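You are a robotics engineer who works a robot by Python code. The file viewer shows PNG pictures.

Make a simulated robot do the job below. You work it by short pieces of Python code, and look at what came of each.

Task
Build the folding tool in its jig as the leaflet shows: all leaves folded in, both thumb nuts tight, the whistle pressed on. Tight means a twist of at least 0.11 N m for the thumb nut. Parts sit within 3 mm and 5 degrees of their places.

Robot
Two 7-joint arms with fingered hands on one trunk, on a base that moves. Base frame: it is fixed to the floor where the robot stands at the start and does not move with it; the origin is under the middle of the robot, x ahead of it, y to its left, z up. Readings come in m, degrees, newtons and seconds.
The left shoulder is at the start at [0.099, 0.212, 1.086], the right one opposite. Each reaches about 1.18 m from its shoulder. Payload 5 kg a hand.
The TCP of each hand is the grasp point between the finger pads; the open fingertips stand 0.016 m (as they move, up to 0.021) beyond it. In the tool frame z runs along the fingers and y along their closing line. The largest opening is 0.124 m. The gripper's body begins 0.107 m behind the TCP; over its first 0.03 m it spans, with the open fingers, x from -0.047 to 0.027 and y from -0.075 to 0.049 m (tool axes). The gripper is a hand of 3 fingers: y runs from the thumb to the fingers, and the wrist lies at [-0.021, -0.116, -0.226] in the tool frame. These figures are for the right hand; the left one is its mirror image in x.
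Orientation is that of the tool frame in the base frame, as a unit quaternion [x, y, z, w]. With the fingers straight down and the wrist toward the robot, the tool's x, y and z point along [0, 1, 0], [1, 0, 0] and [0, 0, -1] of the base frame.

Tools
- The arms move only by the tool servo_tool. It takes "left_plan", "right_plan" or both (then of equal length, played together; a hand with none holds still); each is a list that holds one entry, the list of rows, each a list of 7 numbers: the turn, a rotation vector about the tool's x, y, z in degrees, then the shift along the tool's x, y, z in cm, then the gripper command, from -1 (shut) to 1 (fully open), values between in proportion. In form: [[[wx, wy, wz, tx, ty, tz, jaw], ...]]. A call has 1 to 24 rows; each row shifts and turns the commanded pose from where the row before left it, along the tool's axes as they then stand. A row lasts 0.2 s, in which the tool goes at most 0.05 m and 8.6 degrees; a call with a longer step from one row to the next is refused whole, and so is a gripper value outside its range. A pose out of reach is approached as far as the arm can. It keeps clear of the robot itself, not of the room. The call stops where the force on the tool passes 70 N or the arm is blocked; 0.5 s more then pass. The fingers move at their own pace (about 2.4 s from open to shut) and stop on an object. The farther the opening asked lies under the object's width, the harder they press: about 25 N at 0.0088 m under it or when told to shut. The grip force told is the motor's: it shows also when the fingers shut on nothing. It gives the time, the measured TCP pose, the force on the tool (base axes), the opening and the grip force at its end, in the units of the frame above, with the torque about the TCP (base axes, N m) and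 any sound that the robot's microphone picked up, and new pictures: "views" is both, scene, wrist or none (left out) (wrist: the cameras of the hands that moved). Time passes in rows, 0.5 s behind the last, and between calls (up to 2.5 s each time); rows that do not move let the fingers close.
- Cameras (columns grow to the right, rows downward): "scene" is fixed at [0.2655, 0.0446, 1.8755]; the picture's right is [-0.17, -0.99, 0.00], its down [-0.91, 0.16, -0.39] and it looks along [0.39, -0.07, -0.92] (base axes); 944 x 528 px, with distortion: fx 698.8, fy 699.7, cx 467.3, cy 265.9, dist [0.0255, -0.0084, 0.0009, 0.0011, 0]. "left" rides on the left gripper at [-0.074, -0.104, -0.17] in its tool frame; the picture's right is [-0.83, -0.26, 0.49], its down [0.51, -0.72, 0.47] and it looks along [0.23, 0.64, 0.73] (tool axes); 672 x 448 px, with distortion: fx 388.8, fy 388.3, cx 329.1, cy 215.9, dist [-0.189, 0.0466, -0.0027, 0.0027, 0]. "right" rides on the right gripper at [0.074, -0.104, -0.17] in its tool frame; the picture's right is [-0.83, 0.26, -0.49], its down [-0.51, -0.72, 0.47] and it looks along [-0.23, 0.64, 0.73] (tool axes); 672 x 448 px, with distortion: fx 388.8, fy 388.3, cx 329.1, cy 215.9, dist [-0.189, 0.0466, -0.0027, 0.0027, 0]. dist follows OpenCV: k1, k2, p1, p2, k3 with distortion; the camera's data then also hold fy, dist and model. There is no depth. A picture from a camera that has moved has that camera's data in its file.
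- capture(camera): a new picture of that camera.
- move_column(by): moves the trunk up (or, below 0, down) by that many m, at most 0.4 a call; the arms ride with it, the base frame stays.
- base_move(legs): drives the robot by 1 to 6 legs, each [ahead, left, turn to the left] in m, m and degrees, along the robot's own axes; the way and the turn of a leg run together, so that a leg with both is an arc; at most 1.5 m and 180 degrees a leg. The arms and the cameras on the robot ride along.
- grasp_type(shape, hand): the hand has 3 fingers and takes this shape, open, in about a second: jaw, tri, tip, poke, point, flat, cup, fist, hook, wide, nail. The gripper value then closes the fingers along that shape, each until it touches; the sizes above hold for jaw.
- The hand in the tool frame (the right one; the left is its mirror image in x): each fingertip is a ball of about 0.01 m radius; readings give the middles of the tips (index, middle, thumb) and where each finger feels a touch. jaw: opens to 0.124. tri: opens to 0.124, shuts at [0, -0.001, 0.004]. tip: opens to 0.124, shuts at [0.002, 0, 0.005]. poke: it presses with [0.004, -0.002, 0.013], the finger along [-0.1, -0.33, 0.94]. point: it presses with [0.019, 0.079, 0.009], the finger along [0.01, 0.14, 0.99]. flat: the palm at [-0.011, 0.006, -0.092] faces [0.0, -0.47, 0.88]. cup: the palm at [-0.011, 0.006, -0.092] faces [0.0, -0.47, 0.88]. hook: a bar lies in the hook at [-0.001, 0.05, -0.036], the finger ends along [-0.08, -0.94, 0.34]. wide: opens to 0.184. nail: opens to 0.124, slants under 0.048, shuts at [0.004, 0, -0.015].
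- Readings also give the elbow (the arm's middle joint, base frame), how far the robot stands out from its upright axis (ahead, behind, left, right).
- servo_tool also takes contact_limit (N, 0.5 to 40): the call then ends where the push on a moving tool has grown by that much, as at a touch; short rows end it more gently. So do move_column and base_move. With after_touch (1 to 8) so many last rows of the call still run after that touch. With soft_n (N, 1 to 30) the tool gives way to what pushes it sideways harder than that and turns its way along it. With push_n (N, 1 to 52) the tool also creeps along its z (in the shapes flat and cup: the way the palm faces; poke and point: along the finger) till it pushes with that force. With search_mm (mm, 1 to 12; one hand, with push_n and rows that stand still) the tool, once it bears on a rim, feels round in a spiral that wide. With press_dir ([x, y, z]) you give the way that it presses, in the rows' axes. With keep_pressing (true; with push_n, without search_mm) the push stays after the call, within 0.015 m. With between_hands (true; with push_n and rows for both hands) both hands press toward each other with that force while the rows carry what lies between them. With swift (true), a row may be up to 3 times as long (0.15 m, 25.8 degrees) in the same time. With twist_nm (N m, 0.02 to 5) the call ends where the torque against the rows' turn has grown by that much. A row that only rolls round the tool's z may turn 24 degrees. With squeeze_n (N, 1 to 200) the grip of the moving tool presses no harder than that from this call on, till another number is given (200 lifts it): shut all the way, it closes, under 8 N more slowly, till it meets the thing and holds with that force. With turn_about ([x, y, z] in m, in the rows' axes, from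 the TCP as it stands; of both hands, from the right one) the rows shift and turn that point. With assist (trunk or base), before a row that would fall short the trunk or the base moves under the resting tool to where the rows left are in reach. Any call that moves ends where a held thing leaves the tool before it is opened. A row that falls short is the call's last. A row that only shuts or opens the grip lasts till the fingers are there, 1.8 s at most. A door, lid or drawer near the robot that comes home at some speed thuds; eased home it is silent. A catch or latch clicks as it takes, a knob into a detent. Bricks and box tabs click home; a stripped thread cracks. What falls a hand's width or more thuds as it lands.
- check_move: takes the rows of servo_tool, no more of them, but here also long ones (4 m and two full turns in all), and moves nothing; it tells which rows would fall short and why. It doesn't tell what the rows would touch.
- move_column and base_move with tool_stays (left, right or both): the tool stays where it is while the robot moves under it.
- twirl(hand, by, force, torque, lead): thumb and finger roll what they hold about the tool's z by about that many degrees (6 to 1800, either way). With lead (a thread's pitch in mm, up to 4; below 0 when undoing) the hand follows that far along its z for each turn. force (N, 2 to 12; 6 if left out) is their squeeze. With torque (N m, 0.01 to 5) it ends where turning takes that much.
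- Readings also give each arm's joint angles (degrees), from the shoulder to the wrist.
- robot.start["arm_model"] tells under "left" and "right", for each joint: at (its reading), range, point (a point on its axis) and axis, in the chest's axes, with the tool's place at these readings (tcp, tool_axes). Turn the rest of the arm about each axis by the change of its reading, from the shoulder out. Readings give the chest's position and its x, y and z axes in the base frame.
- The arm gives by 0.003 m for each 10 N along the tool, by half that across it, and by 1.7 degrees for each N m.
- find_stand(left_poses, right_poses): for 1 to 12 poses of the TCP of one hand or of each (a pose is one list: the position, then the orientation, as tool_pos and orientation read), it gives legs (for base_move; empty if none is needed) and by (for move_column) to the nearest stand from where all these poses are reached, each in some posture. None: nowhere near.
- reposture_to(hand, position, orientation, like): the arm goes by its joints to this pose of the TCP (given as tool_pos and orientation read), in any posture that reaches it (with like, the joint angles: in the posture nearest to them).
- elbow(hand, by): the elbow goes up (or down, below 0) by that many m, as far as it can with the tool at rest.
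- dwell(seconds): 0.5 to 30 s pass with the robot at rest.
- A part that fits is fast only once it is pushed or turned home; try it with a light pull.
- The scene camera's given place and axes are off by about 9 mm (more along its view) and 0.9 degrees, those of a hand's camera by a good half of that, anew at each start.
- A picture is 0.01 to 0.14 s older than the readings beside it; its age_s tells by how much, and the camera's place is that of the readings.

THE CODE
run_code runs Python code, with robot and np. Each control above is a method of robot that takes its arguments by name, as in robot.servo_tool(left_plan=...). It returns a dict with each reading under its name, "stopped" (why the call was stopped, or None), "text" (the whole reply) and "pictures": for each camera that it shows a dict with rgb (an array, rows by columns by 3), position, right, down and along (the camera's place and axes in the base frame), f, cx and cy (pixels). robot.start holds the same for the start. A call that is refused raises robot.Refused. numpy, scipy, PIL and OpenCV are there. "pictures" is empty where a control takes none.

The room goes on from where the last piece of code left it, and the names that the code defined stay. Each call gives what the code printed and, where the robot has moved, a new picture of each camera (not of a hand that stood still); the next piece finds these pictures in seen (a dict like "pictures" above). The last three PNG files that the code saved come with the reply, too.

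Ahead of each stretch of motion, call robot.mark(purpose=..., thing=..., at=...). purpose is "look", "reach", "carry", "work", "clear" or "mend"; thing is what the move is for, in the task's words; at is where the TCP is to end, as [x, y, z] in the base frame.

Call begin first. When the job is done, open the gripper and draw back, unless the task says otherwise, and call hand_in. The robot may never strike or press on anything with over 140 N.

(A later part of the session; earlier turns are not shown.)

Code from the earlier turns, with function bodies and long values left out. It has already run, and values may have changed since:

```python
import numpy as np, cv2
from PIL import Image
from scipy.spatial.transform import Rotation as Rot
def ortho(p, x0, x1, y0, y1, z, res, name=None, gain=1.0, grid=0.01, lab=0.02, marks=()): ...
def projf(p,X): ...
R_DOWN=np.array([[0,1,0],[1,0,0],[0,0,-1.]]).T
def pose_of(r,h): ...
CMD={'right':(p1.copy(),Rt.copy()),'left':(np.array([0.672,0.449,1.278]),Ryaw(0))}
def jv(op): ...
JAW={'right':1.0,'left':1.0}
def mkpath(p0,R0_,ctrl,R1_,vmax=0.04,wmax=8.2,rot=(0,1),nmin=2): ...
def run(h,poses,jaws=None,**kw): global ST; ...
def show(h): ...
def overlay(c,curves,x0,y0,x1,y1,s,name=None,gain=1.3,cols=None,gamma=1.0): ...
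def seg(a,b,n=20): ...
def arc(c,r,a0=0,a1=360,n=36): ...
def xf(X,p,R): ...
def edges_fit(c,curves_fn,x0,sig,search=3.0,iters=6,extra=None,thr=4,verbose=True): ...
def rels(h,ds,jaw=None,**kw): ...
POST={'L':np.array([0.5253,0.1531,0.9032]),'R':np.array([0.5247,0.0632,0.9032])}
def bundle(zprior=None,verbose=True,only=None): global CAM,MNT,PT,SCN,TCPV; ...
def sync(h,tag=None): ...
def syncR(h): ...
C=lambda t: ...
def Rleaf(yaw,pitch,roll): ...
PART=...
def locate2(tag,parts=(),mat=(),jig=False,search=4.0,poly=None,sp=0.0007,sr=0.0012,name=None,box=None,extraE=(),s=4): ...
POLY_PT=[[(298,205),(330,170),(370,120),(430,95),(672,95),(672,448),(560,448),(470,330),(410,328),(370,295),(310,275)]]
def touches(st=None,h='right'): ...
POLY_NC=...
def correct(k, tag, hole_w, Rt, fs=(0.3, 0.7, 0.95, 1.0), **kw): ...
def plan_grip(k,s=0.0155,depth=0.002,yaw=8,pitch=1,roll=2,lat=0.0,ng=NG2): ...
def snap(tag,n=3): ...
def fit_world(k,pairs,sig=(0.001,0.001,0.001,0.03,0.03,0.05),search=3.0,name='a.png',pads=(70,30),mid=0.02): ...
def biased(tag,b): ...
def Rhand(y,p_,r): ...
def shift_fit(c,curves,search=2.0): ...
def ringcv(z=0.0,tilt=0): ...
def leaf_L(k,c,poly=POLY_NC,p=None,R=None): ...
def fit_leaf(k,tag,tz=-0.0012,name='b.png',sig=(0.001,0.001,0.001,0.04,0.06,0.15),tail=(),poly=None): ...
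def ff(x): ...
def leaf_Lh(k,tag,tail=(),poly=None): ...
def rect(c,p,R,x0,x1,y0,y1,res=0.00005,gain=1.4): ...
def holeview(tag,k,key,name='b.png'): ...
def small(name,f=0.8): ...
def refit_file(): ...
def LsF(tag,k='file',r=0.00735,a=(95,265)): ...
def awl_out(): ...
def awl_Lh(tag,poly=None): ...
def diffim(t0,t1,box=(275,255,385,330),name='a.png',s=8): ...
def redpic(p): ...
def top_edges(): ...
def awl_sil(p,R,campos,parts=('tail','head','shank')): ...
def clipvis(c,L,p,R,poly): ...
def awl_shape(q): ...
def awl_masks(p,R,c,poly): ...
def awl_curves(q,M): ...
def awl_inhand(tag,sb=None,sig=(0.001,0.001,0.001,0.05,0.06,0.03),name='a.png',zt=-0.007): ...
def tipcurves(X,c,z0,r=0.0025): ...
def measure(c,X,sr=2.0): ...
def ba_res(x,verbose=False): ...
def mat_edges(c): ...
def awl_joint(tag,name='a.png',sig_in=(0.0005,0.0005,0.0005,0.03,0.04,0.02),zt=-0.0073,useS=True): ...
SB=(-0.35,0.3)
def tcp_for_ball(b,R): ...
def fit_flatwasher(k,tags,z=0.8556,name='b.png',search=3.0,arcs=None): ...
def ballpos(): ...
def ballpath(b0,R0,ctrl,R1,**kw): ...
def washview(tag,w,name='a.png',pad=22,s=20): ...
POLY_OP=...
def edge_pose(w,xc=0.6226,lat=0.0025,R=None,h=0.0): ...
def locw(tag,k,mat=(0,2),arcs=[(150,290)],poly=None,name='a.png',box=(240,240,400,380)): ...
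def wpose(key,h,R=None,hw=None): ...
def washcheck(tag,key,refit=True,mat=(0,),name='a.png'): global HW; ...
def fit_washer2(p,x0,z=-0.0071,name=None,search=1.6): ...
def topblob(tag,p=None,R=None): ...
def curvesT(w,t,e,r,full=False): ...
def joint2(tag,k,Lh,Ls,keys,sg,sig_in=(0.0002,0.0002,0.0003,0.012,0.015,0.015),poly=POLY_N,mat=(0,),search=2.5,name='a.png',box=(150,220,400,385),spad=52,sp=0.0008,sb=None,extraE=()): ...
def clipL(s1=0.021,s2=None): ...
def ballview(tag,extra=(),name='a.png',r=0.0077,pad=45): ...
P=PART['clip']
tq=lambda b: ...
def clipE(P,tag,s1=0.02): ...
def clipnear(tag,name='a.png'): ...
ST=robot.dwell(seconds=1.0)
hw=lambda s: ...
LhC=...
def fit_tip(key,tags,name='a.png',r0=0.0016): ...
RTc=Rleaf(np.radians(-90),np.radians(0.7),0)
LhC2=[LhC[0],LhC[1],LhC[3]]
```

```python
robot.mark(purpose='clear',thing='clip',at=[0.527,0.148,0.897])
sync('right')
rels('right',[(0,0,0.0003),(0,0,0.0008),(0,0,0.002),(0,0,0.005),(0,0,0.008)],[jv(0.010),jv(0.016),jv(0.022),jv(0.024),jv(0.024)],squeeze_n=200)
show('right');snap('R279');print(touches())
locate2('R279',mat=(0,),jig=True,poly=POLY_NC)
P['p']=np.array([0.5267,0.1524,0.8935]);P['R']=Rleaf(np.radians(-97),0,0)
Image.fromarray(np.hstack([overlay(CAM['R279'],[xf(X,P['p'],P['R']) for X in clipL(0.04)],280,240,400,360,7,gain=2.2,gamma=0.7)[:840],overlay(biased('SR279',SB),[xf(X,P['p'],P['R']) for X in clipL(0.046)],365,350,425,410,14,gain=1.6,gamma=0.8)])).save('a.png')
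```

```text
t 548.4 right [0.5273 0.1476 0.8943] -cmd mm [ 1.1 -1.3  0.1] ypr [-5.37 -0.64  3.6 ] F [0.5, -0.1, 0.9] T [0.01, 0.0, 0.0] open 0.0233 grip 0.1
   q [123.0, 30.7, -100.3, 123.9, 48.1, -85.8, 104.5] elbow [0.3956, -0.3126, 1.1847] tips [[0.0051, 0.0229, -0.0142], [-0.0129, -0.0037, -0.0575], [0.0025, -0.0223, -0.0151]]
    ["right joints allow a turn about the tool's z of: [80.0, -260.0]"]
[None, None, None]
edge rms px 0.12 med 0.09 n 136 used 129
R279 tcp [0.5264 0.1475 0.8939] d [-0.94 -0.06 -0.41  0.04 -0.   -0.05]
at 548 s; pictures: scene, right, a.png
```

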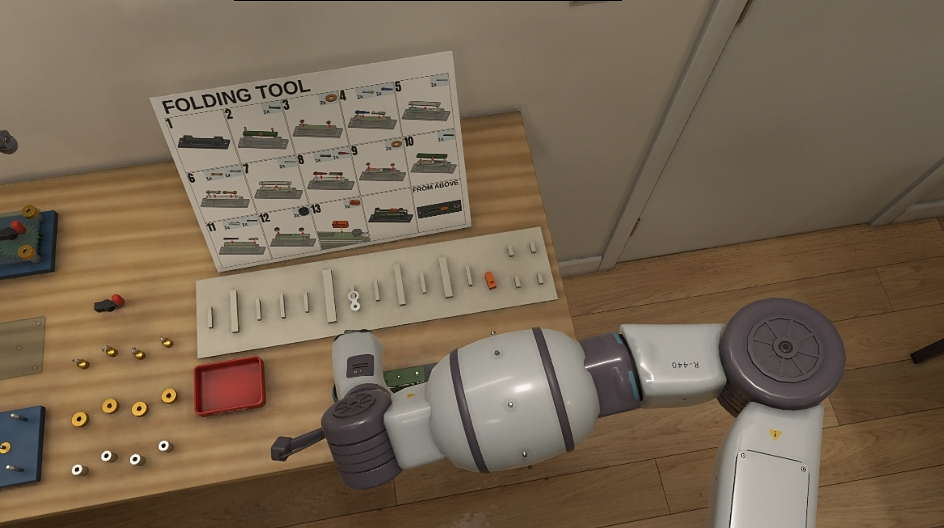

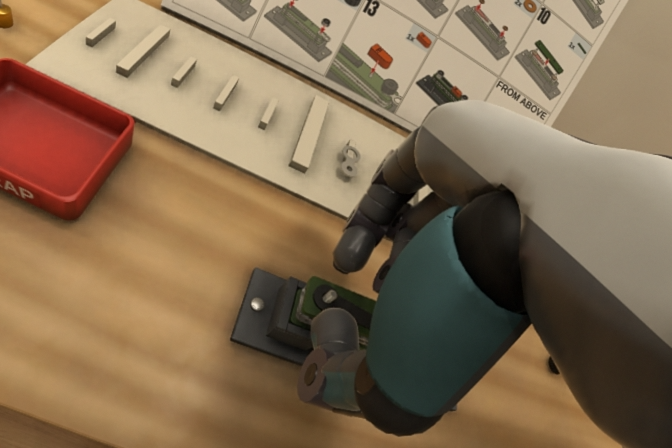

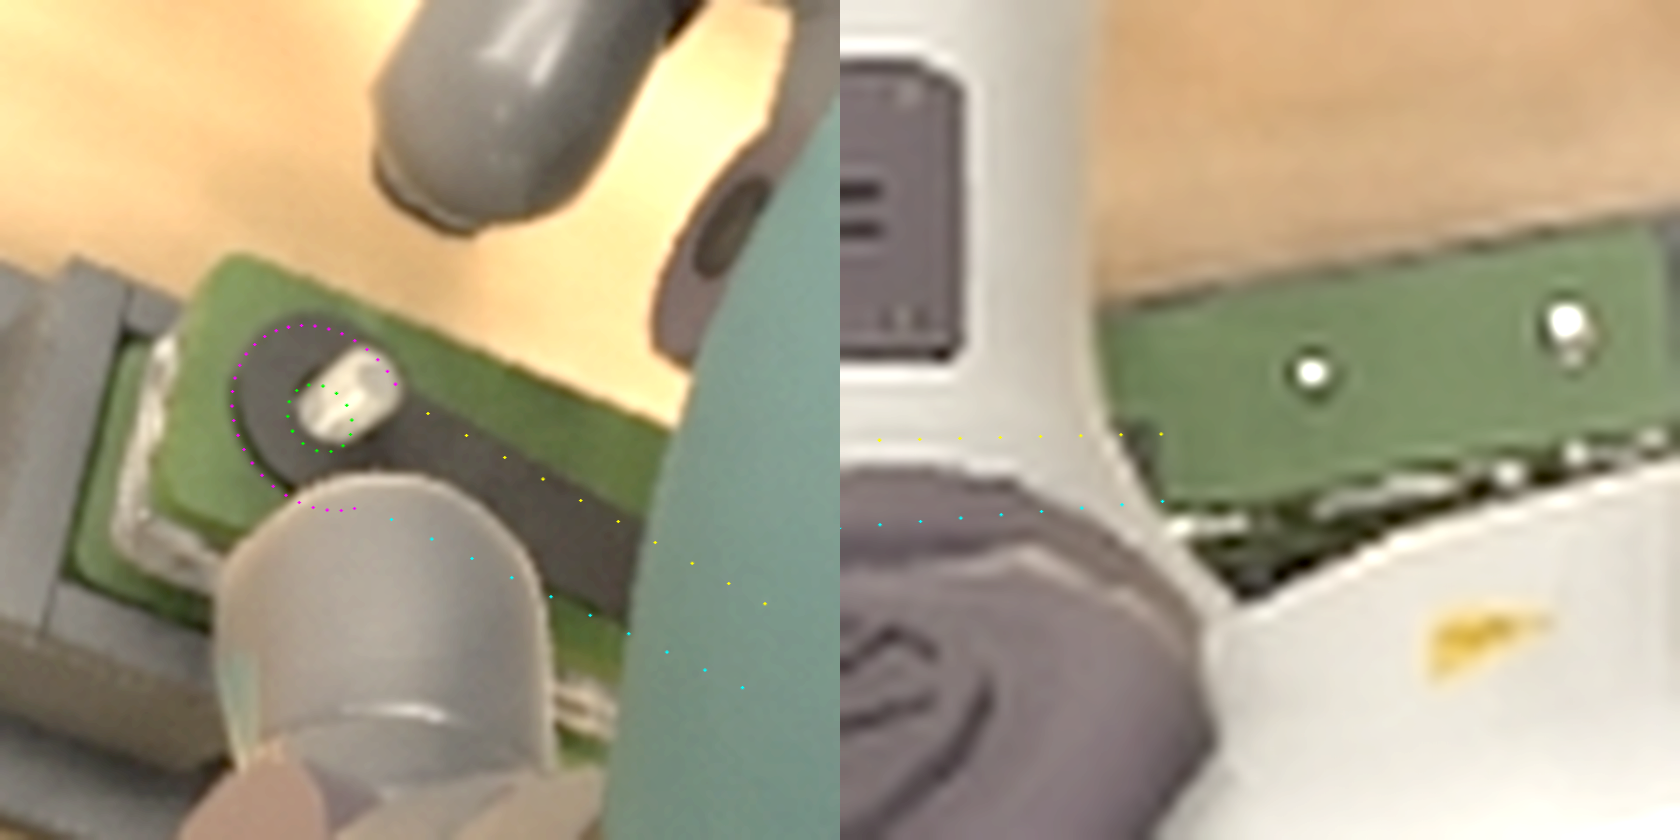

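```python
P['p']=np.array([0.5267,0.1524,0.8948]);P['R']=Rleaf(np.radians(-96),-0.02,0)
Lh3=[arc([0,0,0],0.0074,95,150,10),arc([0,0,-0.0003],0.0074,150,250,14),seg([0.010,hw(0.01),0],[0.028,hw(0.028),0],12),seg([0.024,-hw(0.024),-0.001],[0.029,-hw(0.029),-0.001],6)]
Ls3=[seg([0.0425,0.004,0.001],[0.045,0.004,0.001],3),seg([0.046,0.003,0.001],[0.046,-0.002,0.001],4)]
fit_world('clip',[('R279',Lh3),(biased('SR279',SB),Ls3)],sig=(0.0003,0.0003,0.002,0.05,0.04,0.06),search=2.5,pads=(50,22),mid=0.015,name='b.png')
print(xf([[0.046,0,-0.001]],P['p'],P['R']))
T=PART['top'];print(T['p'],T['holes'])
c=CAM['R279'];cv=[xf(X,T['p'],T['R']) for X in T['out']]+[arc(POST['L'],0.0015),arc([0.5267,0.1524,0.8925],0.0074)]
overlay(c,cv,290,260,385,345,12,'a.png',gain=2.2,gamma=0.7);
```

```text
edge rms px 0.15 med 0.09 n 49 used 45
clip [0.5269 0.1528 0.8944] ypr [-96.5    0.31   5.01]
[[0.5218 0.1071 0.8932]]
[0.5265 0.1514 0.8925] [(0, 0), (0.09, 0)]
at 548 s; pictures: b.png, a.png
```

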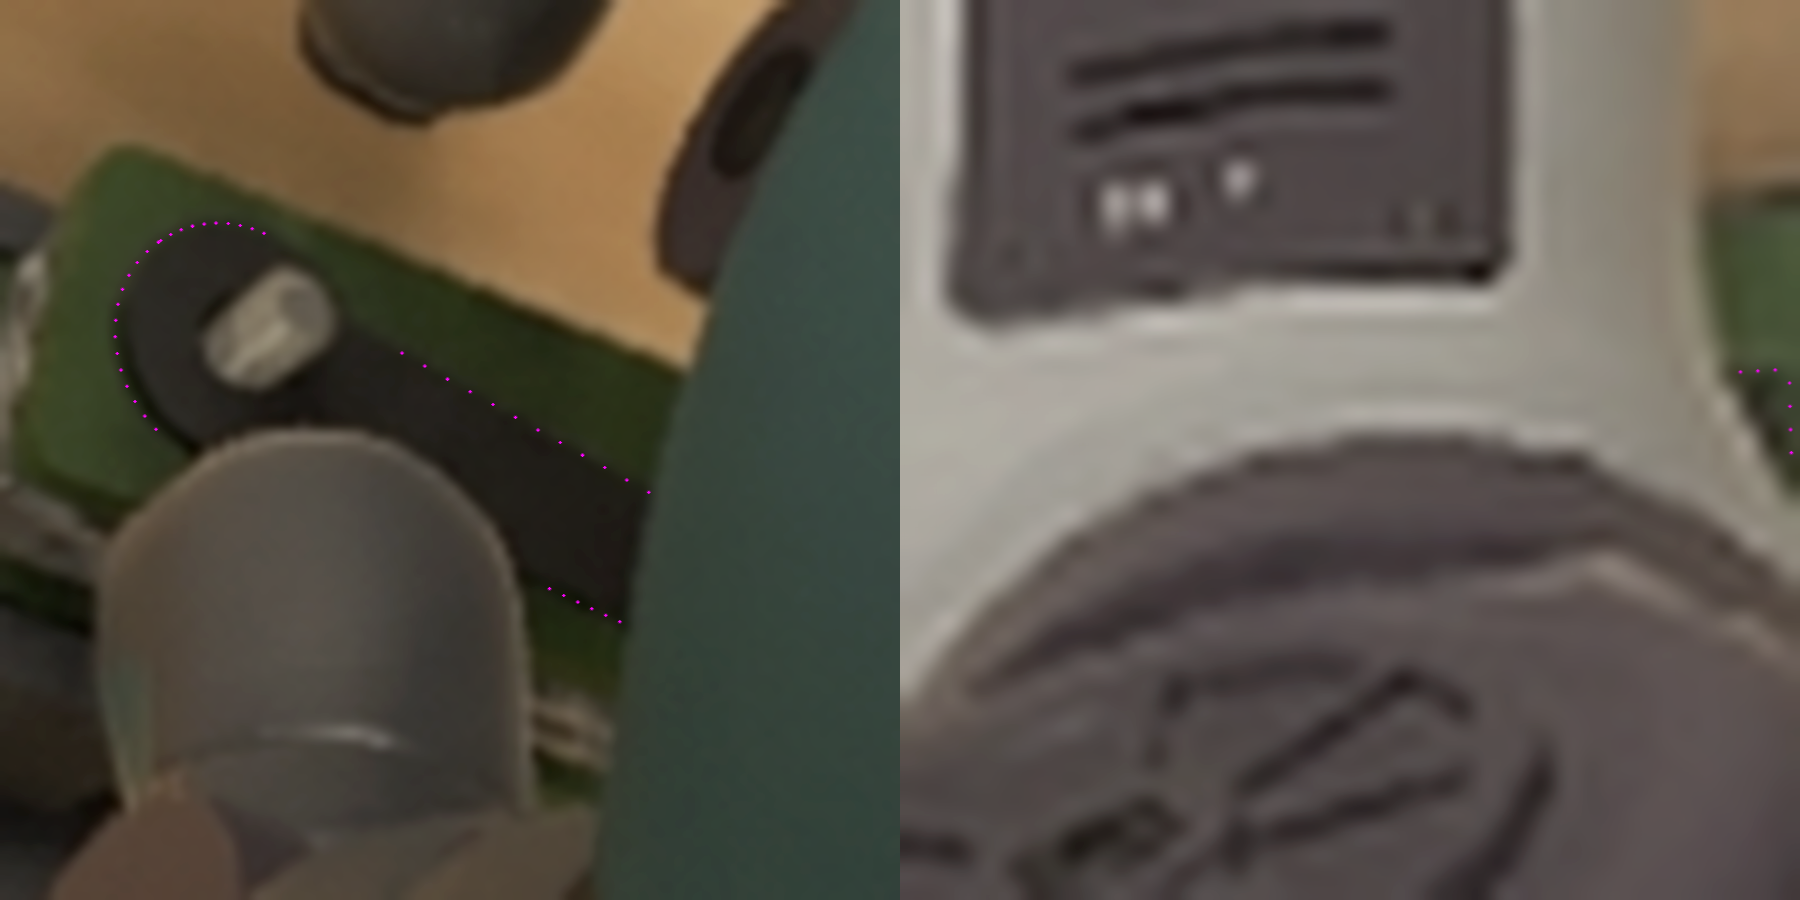

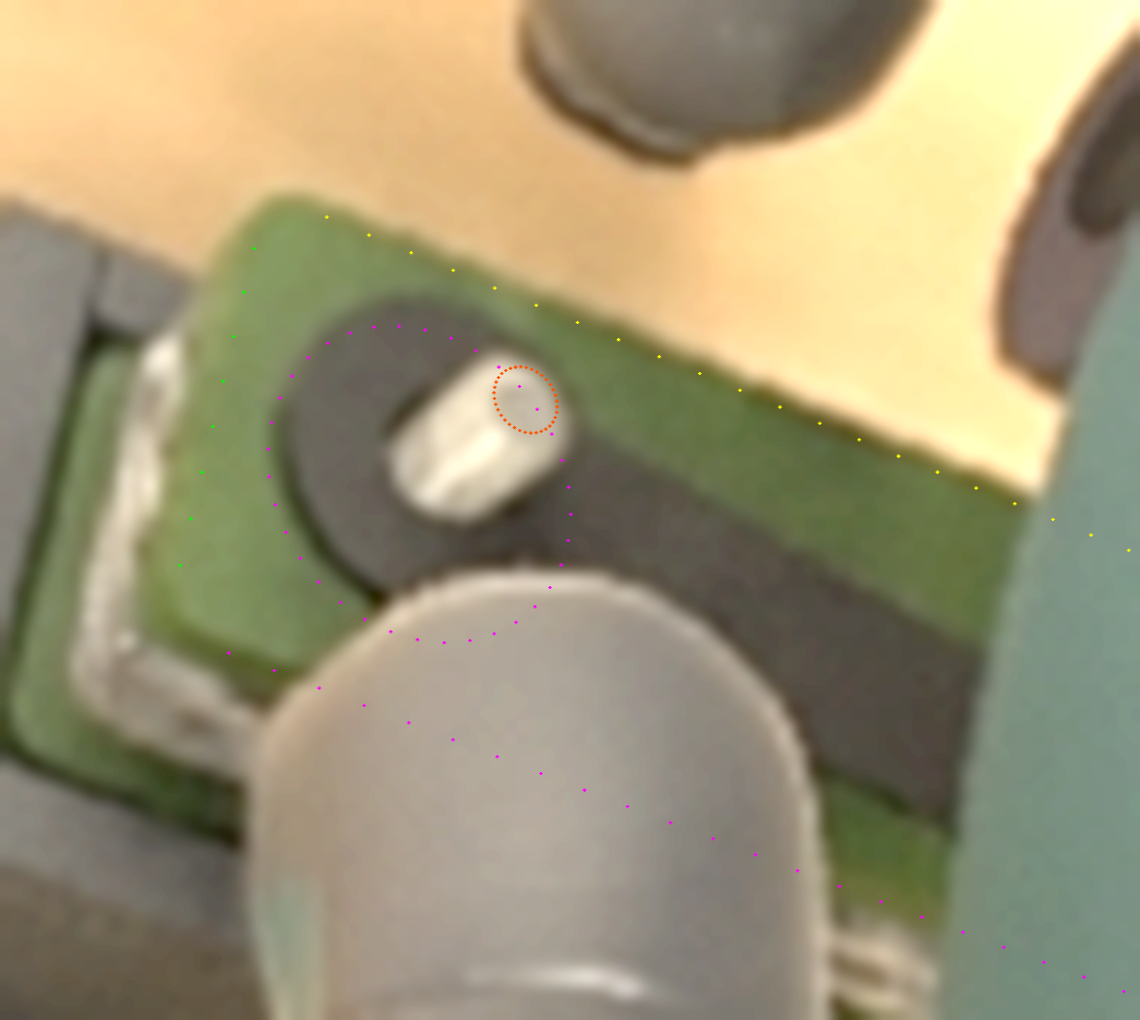

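```python
robot.mark(purpose='mend',thing='clip',at=[0.5342,0.107,0.8885])
CMD['right']=(TCPV['R279'][0].copy(),pose_of(ST,'right')[1]);p0=CMD['right'][0]
ps=mkpath(p0,CMD['right'][1],[[0.5255,0.125,0.8945],[0.5250,0.107,0.8945],[0.5250,0.107,0.8905]],Rhand(-3,-1,3),vmax=0.011);n=len(ps)-1
run('right',ps,[jv(0.024)]*2+[jv(0.0145)]*(n-2))
show('right');snap('R280')
locate2('R280',mat=(0,),jig=True,poly=POLY_NC)
def clipjig(tag,name='a.png'):
    P=PART['clip'];cv=[xf(X,P['p'],P['R']) for X in clipL(0.046)]+[seg([0.5267,0.145,0.8937],[0.5267,0.10,0.8937],20)]
    Image.fromarray(np.hstack([overlay(CAM[tag],cv,230,230,400,350,7,gain=2.0,gamma=0.7)[:840],overlay(biased('S'+tag,SB),cv,345,350,405,410,14,gain=1.6,gamma=0.8)[:,:700]])).save(name)
clipjig('R280')
```

```text
t 550.1 right [0.5254 0.1089 0.8905] -cmd mm [0.4 1.9 0. ] ypr [-3.18 -0.74  2.62] F [0.1, 0.2, 0.0] T [-0.06, 0.03, 0.02] open 0.0136 grip 0.0
   q [122.9, 36.1, -101.3, 126.3, 46.8, -82.9, 100.0] elbow [0.3707, -0.3516, 1.1876] tips [[0.0055, 0.0164, -0.0149], [-0.0129, -0.0037, -0.0575], [0.0034, -0.0173, -0.017]]
    ["right joints allow a turn about the tool's z of: [80.0, -250.0]"]
edge rms px 0.15 med 0.12 n 154 used 154
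R280 tcp [0.5254 0.1076 0.8908] d [-0.03 -1.35  0.28 -0.07 -0.    0.07]
at 550 s; pictures: scene, right, a.png
```

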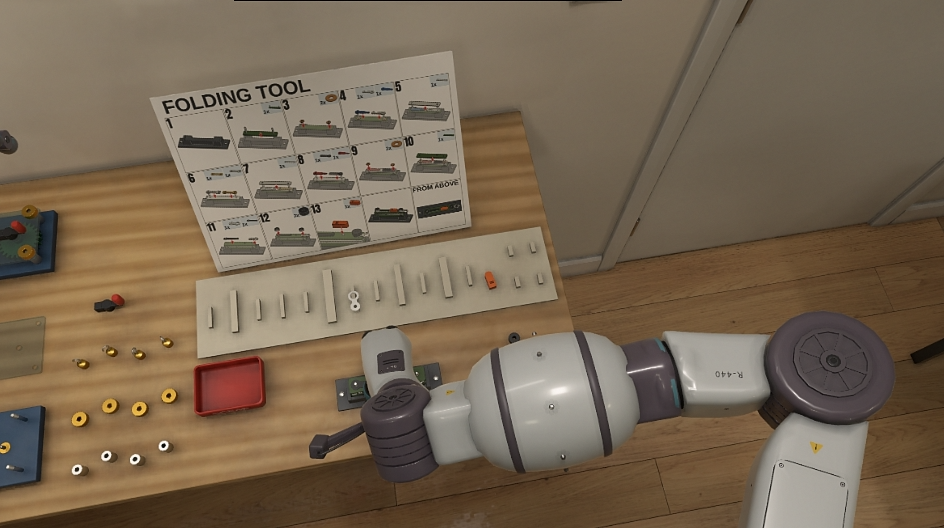

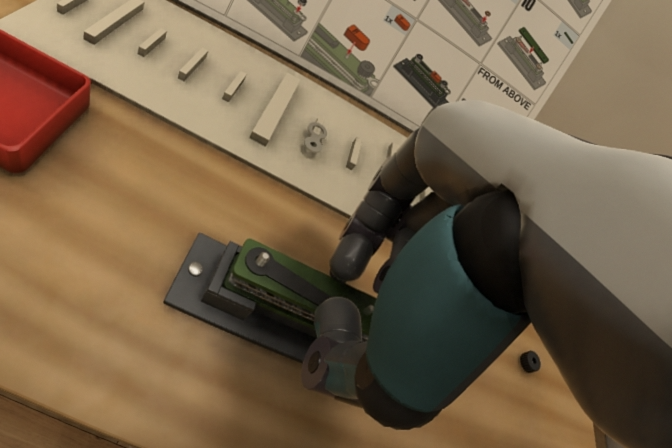

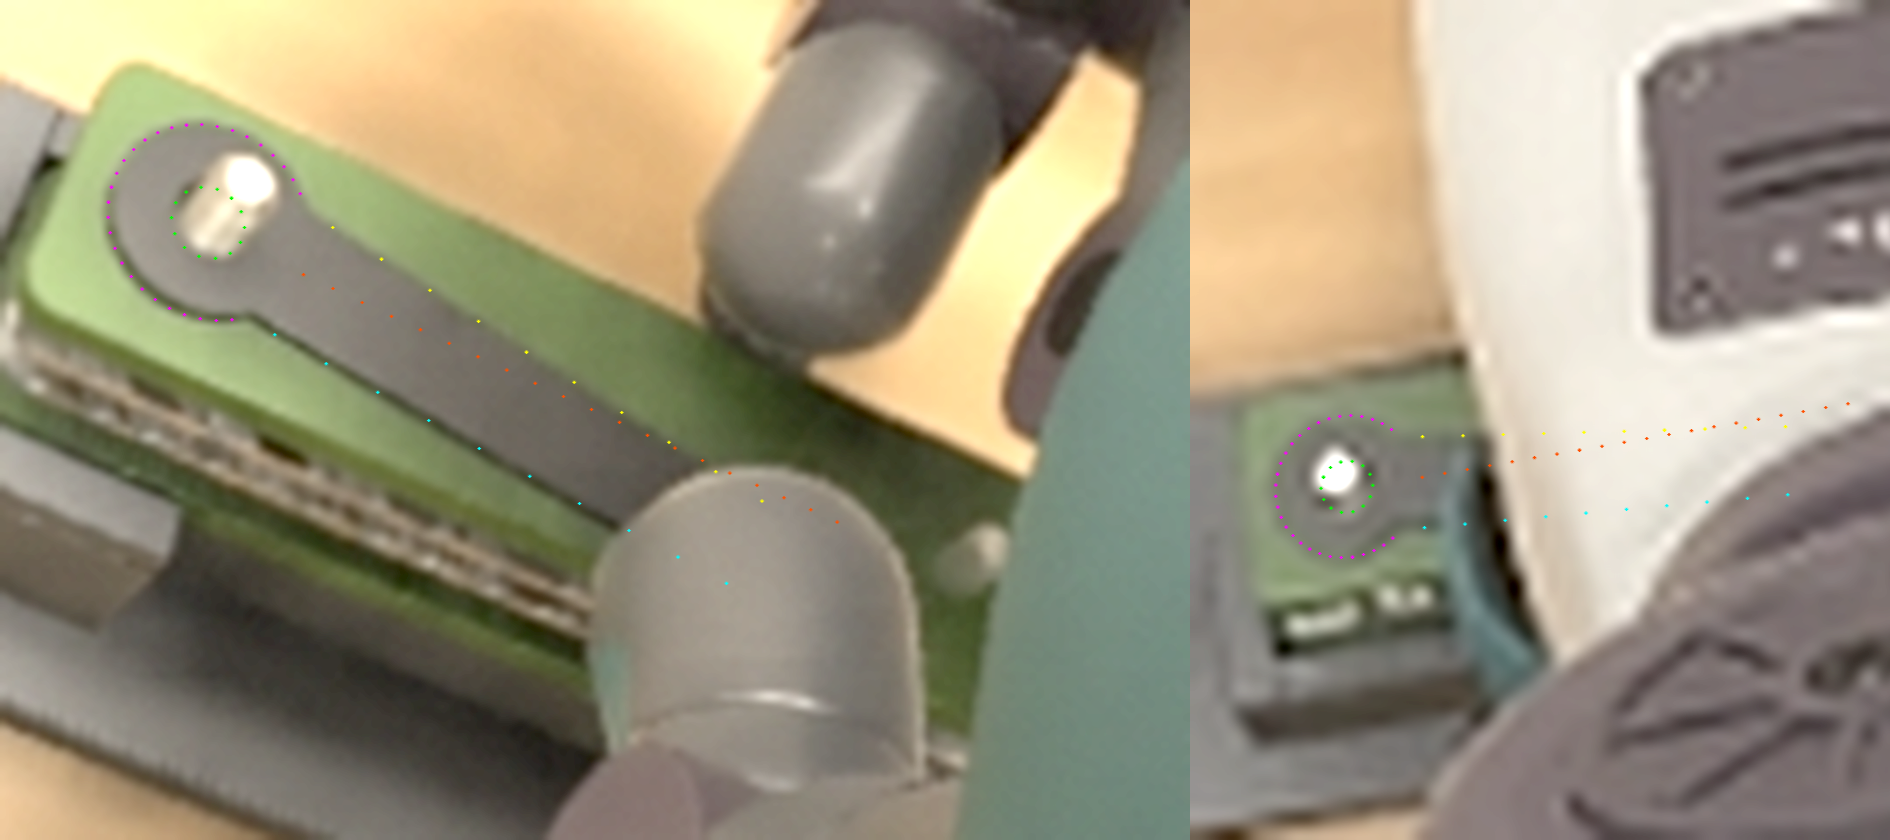

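```python
sync('right');syncR('right')
rels('right',[(0.0003,0,-0.0014),(0.0015,0,-0.0022),(0.0035,0,-0.0022),(0.0055,0,-0.0022),(0.0072,0,-0.0022),(0.0082,0,-0.0022)],contact_limit=1.5)
show('right');snap('R281');print(touches())
locate2('R281',mat=(0,),jig=True,poly=POLY_NC)
def fitclip(tag,s1=0.034,yaw0=None,name='b.png'):
    P=PART['clip']
    if yaw0 is not None: P['R']=Rleaf(np.radians(yaw0),0,0)
    L=[arc([0,0,0],0.0074,95,150,10),arc([0,0,-0.0005],0.0074,150,305,20),seg([0.010,hw(0.01),0],[s1,hw(s1),0],12),seg([0.009,-hw(0.009),-0.001],[s1-0.002,-hw(s1),-0.001],12)]
    fit_world('clip',[(tag,L)],sig=(0.0003,0.0003,0.0003,0.1,0.002,0.002),search=3,pads=(60,22),mid=0.018,name=name)
P['p']=np.array([0.5267,0.1526,0.8941]);fitclip('R281',yaw0=-91)
clipjig('R281')
```

```text
t 551.6 right [0.5323 0.1091 0.8903] -cmd mm [-1.3  0.2  2. ] ypr [-3.34 -0.73  2.78] F [1.0, -0.5, 0.2] T [-0.01, -0.01, 0.01] open 0.0143 grip 0.1
   q [122.9, 35.9, -101.6, 125.1, 46.8, -82.0, 99.7] elbow [0.3746, -0.3504, 1.1869] tips [[0.0047, 0.0167, -0.0137], [-0.0128, -0.0044, -0.056], [0.0027, -0.0187, -0.0156]]
    ["right joints allow a turn about the tool's z of: [80.0, -250.0]"]
[None, None, None]
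edge rms px 0.11 med 0.07 n 153 used 152
R281 tcp [0.5332 0.1084 0.8896] d [ 0.89 -0.74 -0.67 -0.02  0.02  0.03]
edge rms px 0.23 med 0.11 n 54 used 44
clip [0.5269 0.1532 0.8942] ypr [-89.94   0.01   0.02]
at 552 s; pictures: scene, right, b.png, a.png
```

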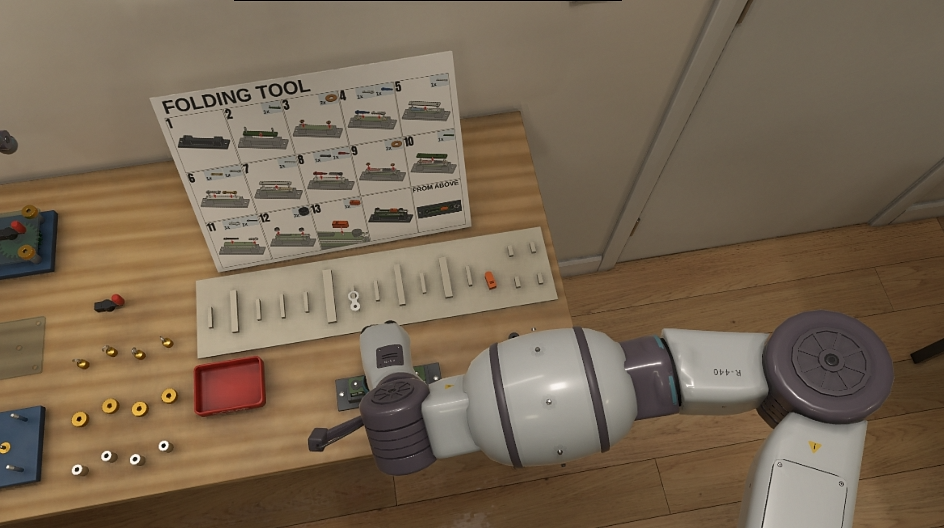

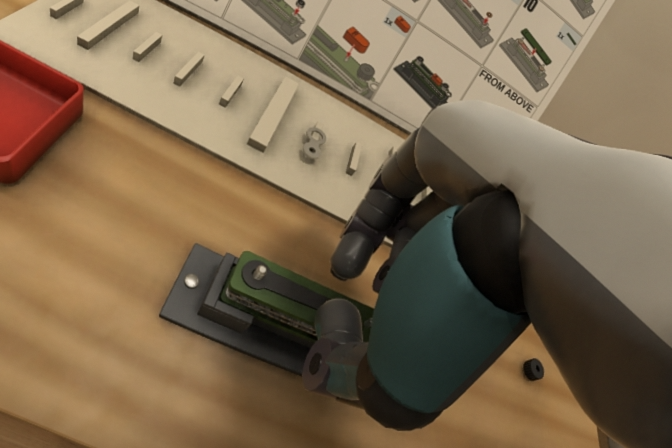

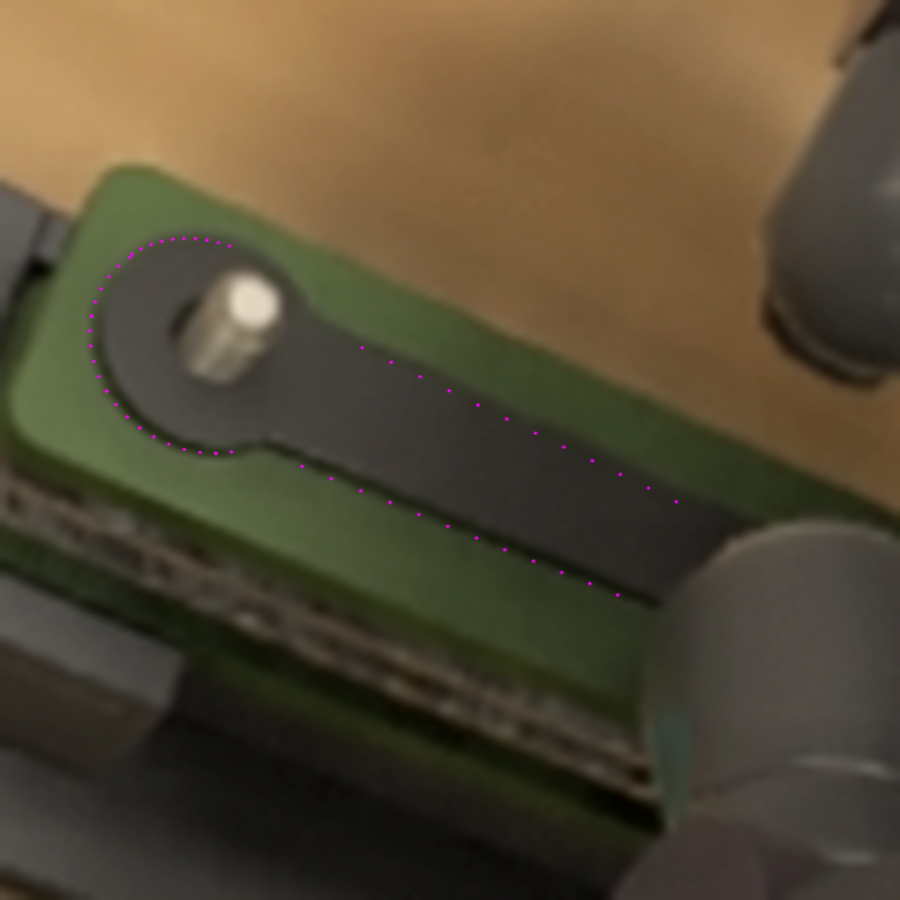

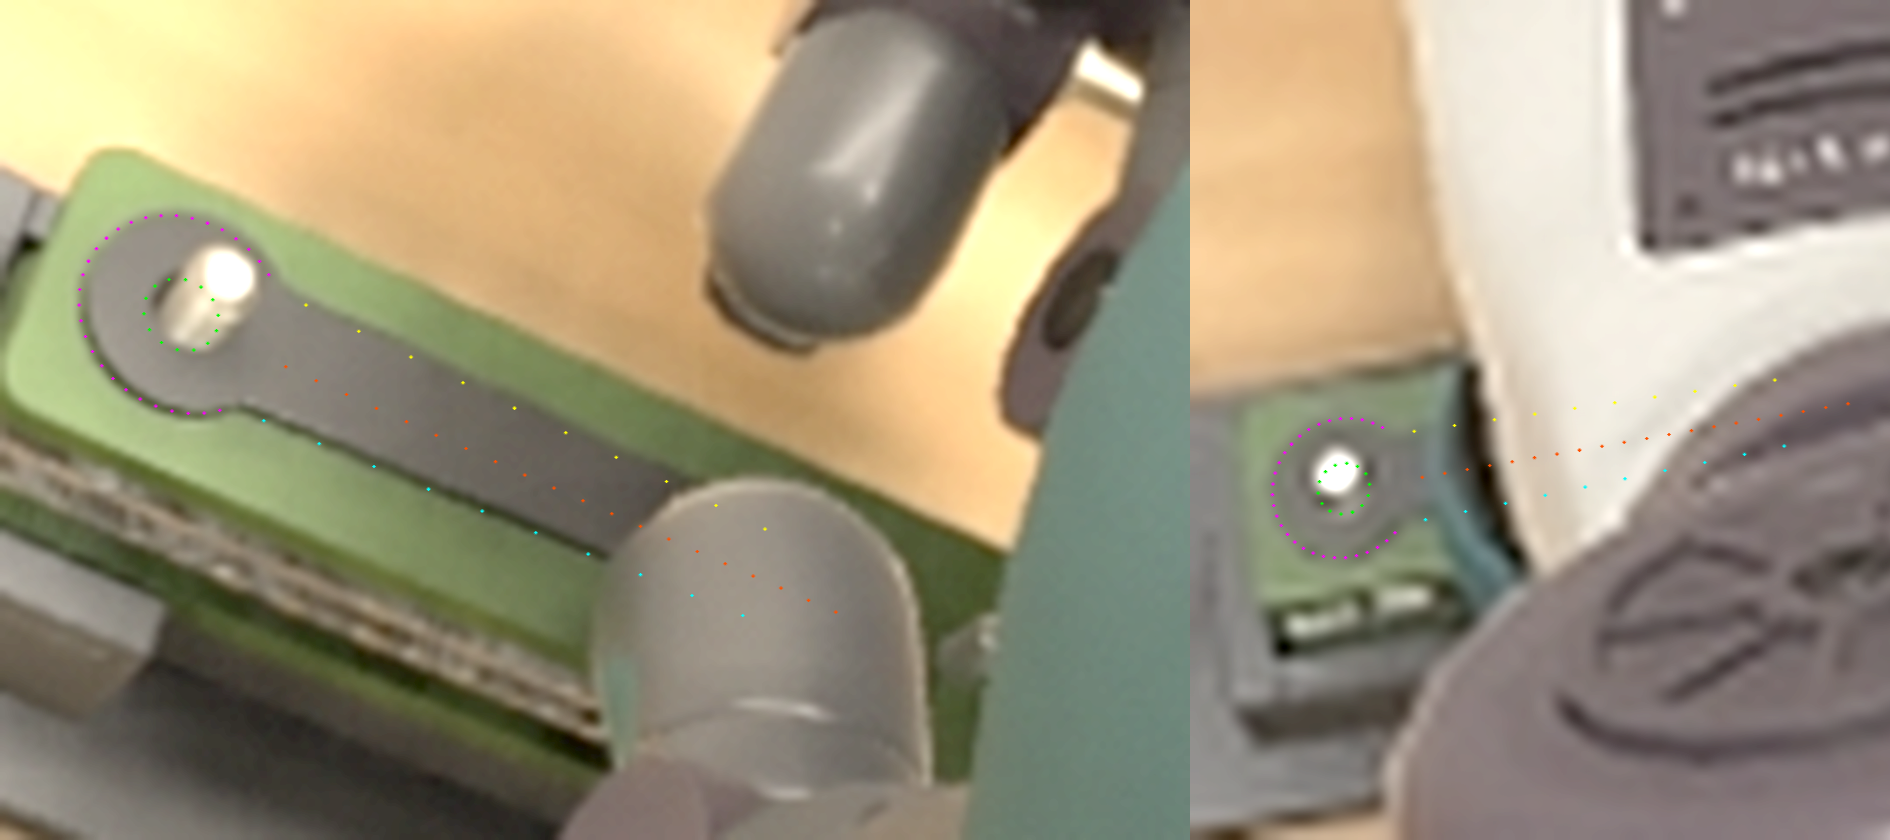

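```python
Q=PART['ring'];print(Q['p'],Q['t'],Q['holes'],np.round(Rot.from_matrix(Q['R']).as_euler('ZYX',degrees=True),1))
for t in ['R262','R260','R263','R267']:
    print(t,TCPV[t][0])
locate2('R260',mat=(0,),jig=True,poly=POLY_PT);locate2('R259',mat=(0,),jig=True,poly=POLY_PT);locate2('R267',mat=(0,),jig=True,poly=POLY_OP)
def ringL(sc=0.018,r1=0.0075,r2=0.0085,r3=0.0053,rh=0.0027):
    return [arc([0,0,0],r1,45,315,26),arc([sc,0,0],r2,-140,140,28),arc([sc,0,0],r3,0,360,20),arc([0,0,0],rh,0,360,12)]
cams=[C(t) for t in ['R259','R260','R267','R264']]+[biased('SR275',(0,0))]
p0,R0=Q['p'].copy(),Q['R'].copy()
f=lambda x:[[xf(X,p0+x[:3],R0@Rleaf(x[3],0,0)) for X in ringL(*x[4:9])] for c in cams]
x=edges_fit(cams,f,[0,0,0,0,0.018,0.0075,0.0085,0.0053,0.0027],[0.002,0.002,0.001,0.1,0.001,0.0005,0.0005,0.0005,0.0003],search=2.5)
print(p0+x[:3],np.degrees(x[3]),x[4:])
ims=[]
for c,cv in zip(cams,f(x)):
    pad=20 if c['cam']=='scene' else 42;u,v=np.round(projf(c,p0+[0.009,0,0])[0]).astype(int);ims.append(cv2.resize(overlay(c,cv,u-pad,v-pad,u+pad,v+pad,8,gain=1.0,cols=[(255,0,255)]*9),(620,620)))
Image.fromarray(np.vstack([np.hstack(ims[:3]),np.hstack(ims[3:]+[ims[0]*0])])).save('a.png')
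ortho(CAM['R262'],0.63,0.73,0.09,0.20,0.8633,0.0001,'b.png',gain=1.1,lab=0.01);
```

```text
[0.6603 0.1436 0.8642] 0.001 [(0, 0)] [0. 0. 0.]
R262 [0.7358 0.1692 0.8674]
R260 [0.6951 0.1642 0.8698]
R263 [0.7022 0.168  0.8631]
R267 [0.6778 0.1669 0.8821]
edge rms px 0.13 med 0.09 n 137 used 137
R260 tcp [0.6951 0.1637 0.8706] d [-1.02 -0.55  0.77  0.   -0.01  0.08]
edge rms px 0.11 med 0.07 n 142 used 142
R259 tcp [0.6973 0.1682 0.8966] d [ 1.1  -0.52  0.07 -0.01 -0.03  0.08]
edge rms px 0.11 med 0.08 n 165 used 163
R267 tcp [0.6778 0.167  0.882 ] d [ 0.51  0.15 -0.14  0.02  0.   -0.09]
edge rms px 0.23 med 0.15 n 430 used 404
[0.66   0.1434 0.8642] 2.682877023593252 [0.0181 0.0076 0.0086 0.0051 0.0027]
at 552 s; pictures: a.png, b.png
```

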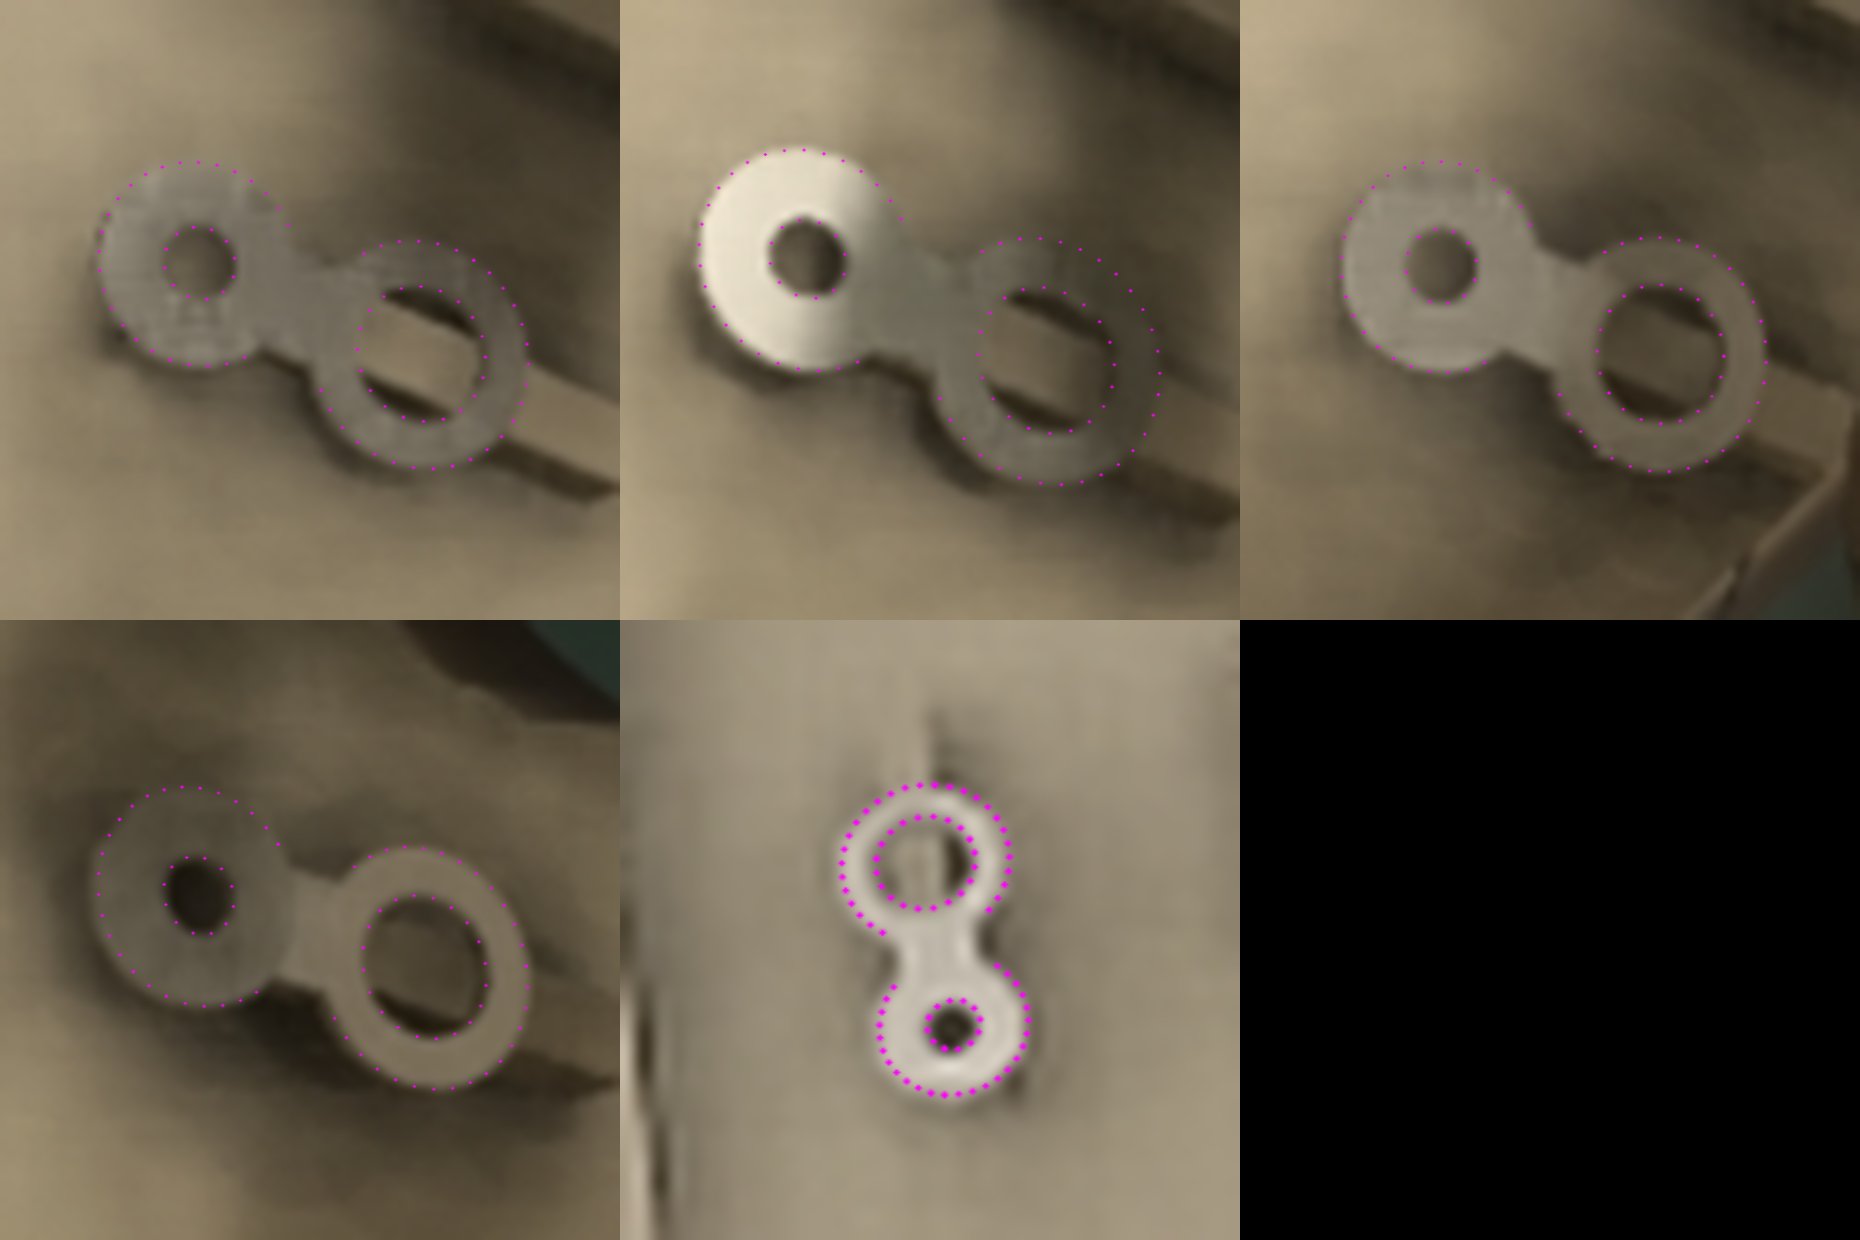

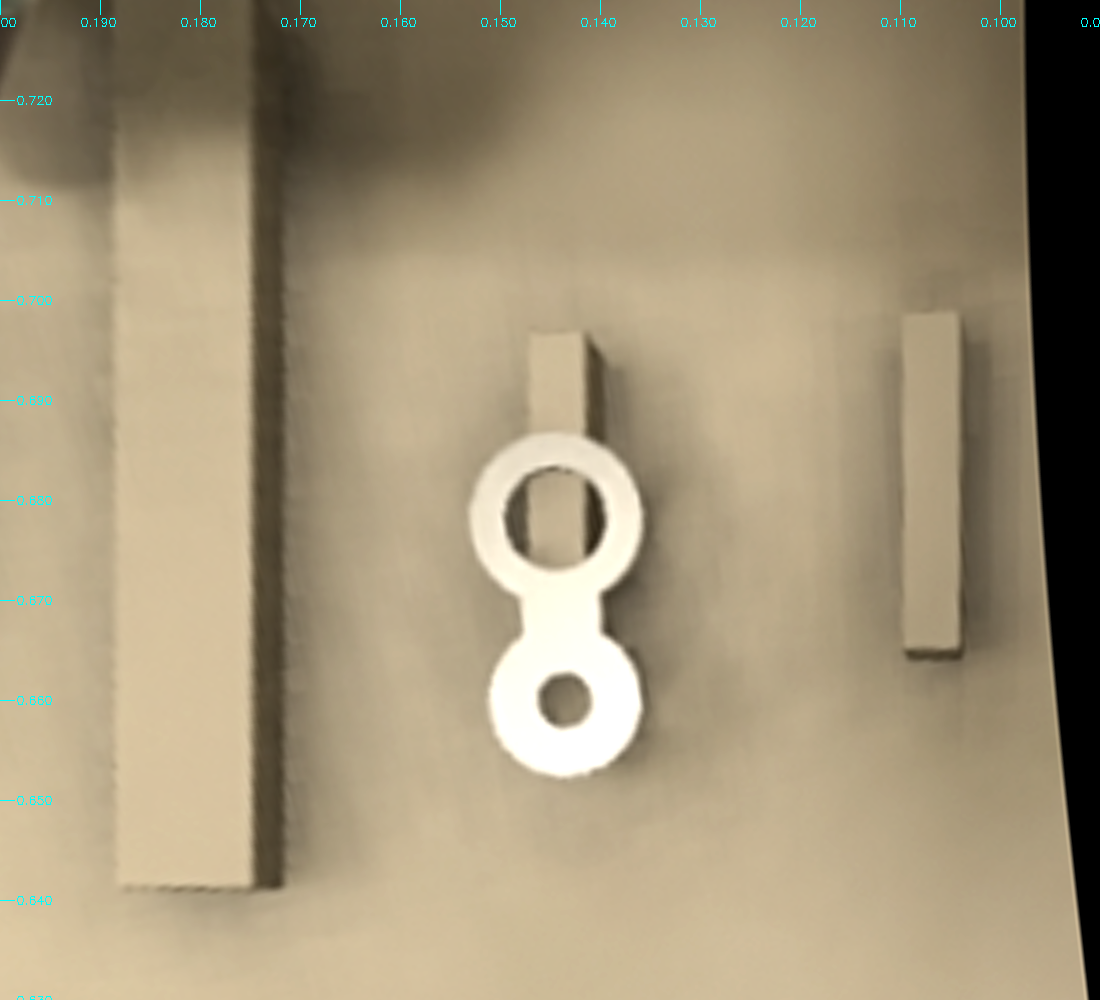

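```python
Q['p']=p0+x[:3];Q['R']=R0@Rleaf(x[3],0,0);RL=ringL(*x[4:9]);Q['out']=RL[:2]
pg,Rg=plan_grip('ring',s=0.0181,depth=0.0005,yaw=6,pitch=4,roll=-3.5,ng=np.array([0.004,-0.0007,-0.0075]))
print(pg,np.round(Rot.from_matrix(Rg@R_DOWN.T).as_euler('ZYX',degrees=True),1))
robot.mark(purpose='reach',thing='ring',at=list(np.round(pg,4)))
sync('right');syncR('right');p0,R0=CMD['right'];e=pg+[0,0,0.008]
ps=mkpath(p0,R0,[p0+[-0.004,0,0.035],[0.58,0.12,0.935],e+[0,0,0.04],e],Rg,vmax=0.028,rot=(0.12,0.88));n=len(ps)-1
print(n,[np.round(p,3).tolist() for p,R in ps[:6]])
run('right',ps,[JAW['right']]*3+[jv(0.018)]*(n-3))
show('right');snap('R282')
def ringE(Q): return [xf(X,Q['p'],Q['R']) for X in [arc([0,0,0],0.0076,45,300,26),arc([0,0,0],0.0027,0,360,12)]]
locate2('R282',mat=(0,),jig=True,poly=POLY_NC,extraE=ringE(Q))
def ringnear(tag,name='a.png'):
    Q=PART['ring'];cv=[xf(X,Q['p'],Q['R']) for X in RL];u,v=np.round(projf(CAM['S'+tag],Q['p'])[0]).astype(int)
    Image.fromarray(np.hstack([overlay(CAM[tag],cv,255,225,405,375,6,gain=1.7,gamma=0.8),overlay(CAM['S'+tag],cv,u-30,v-36,u+30,v+24,15,gain=1.3,gamma=0.9)])).save(name)
tp,tR=TCPV['R282'];G=xf([0.0181,0,0],Q['p'],Q['R'])[0];print('loop in tool',tR.T@(G-tp));ringnear('R282')
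```

```text
[0.6815 0.1452 0.856 ] [86.7 -3.1  4.3]
18 [[0.532, 0.109, 0.89], [0.532, 0.109, 0.892], [0.532, 0.109, 0.895], [0.534, 0.11, 0.902], [0.539, 0.111, 0.909], [0.548, 0.113, 0.915]]
t 555.6 right [0.682  0.1453 0.8646] -cmd mm [0.5 0.1 0.6] ypr [86.91 -3.22  3.87] F [0.9, 0.2, -0.6] T [-0.03, 0.03, 0.03] open 0.0172 grip 0.1
   q [113.8, 28.5, -90.1, 77.6, 115.7, -57.1, -46.9] elbow [0.3999, -0.2984, 1.124] tips [[0.0051, 0.0196, -0.0138], [-0.0128, -0.0044, -0.056], [0.002, -0.02, -0.017]]
    ["right joints allow a turn about the tool's z of: [210.0, -130.0]"]
edge rms px 0.13 med 0.10 n 182 used 179
R282 tcp [0.6832 0.1439 0.8641] d [ 1.16 -1.43 -0.46  0.01  0.04 -0.1 ]
loop in tool [0.0051 0.0001 0.0003]
at 556 s; pictures: scene, right, a.png
```

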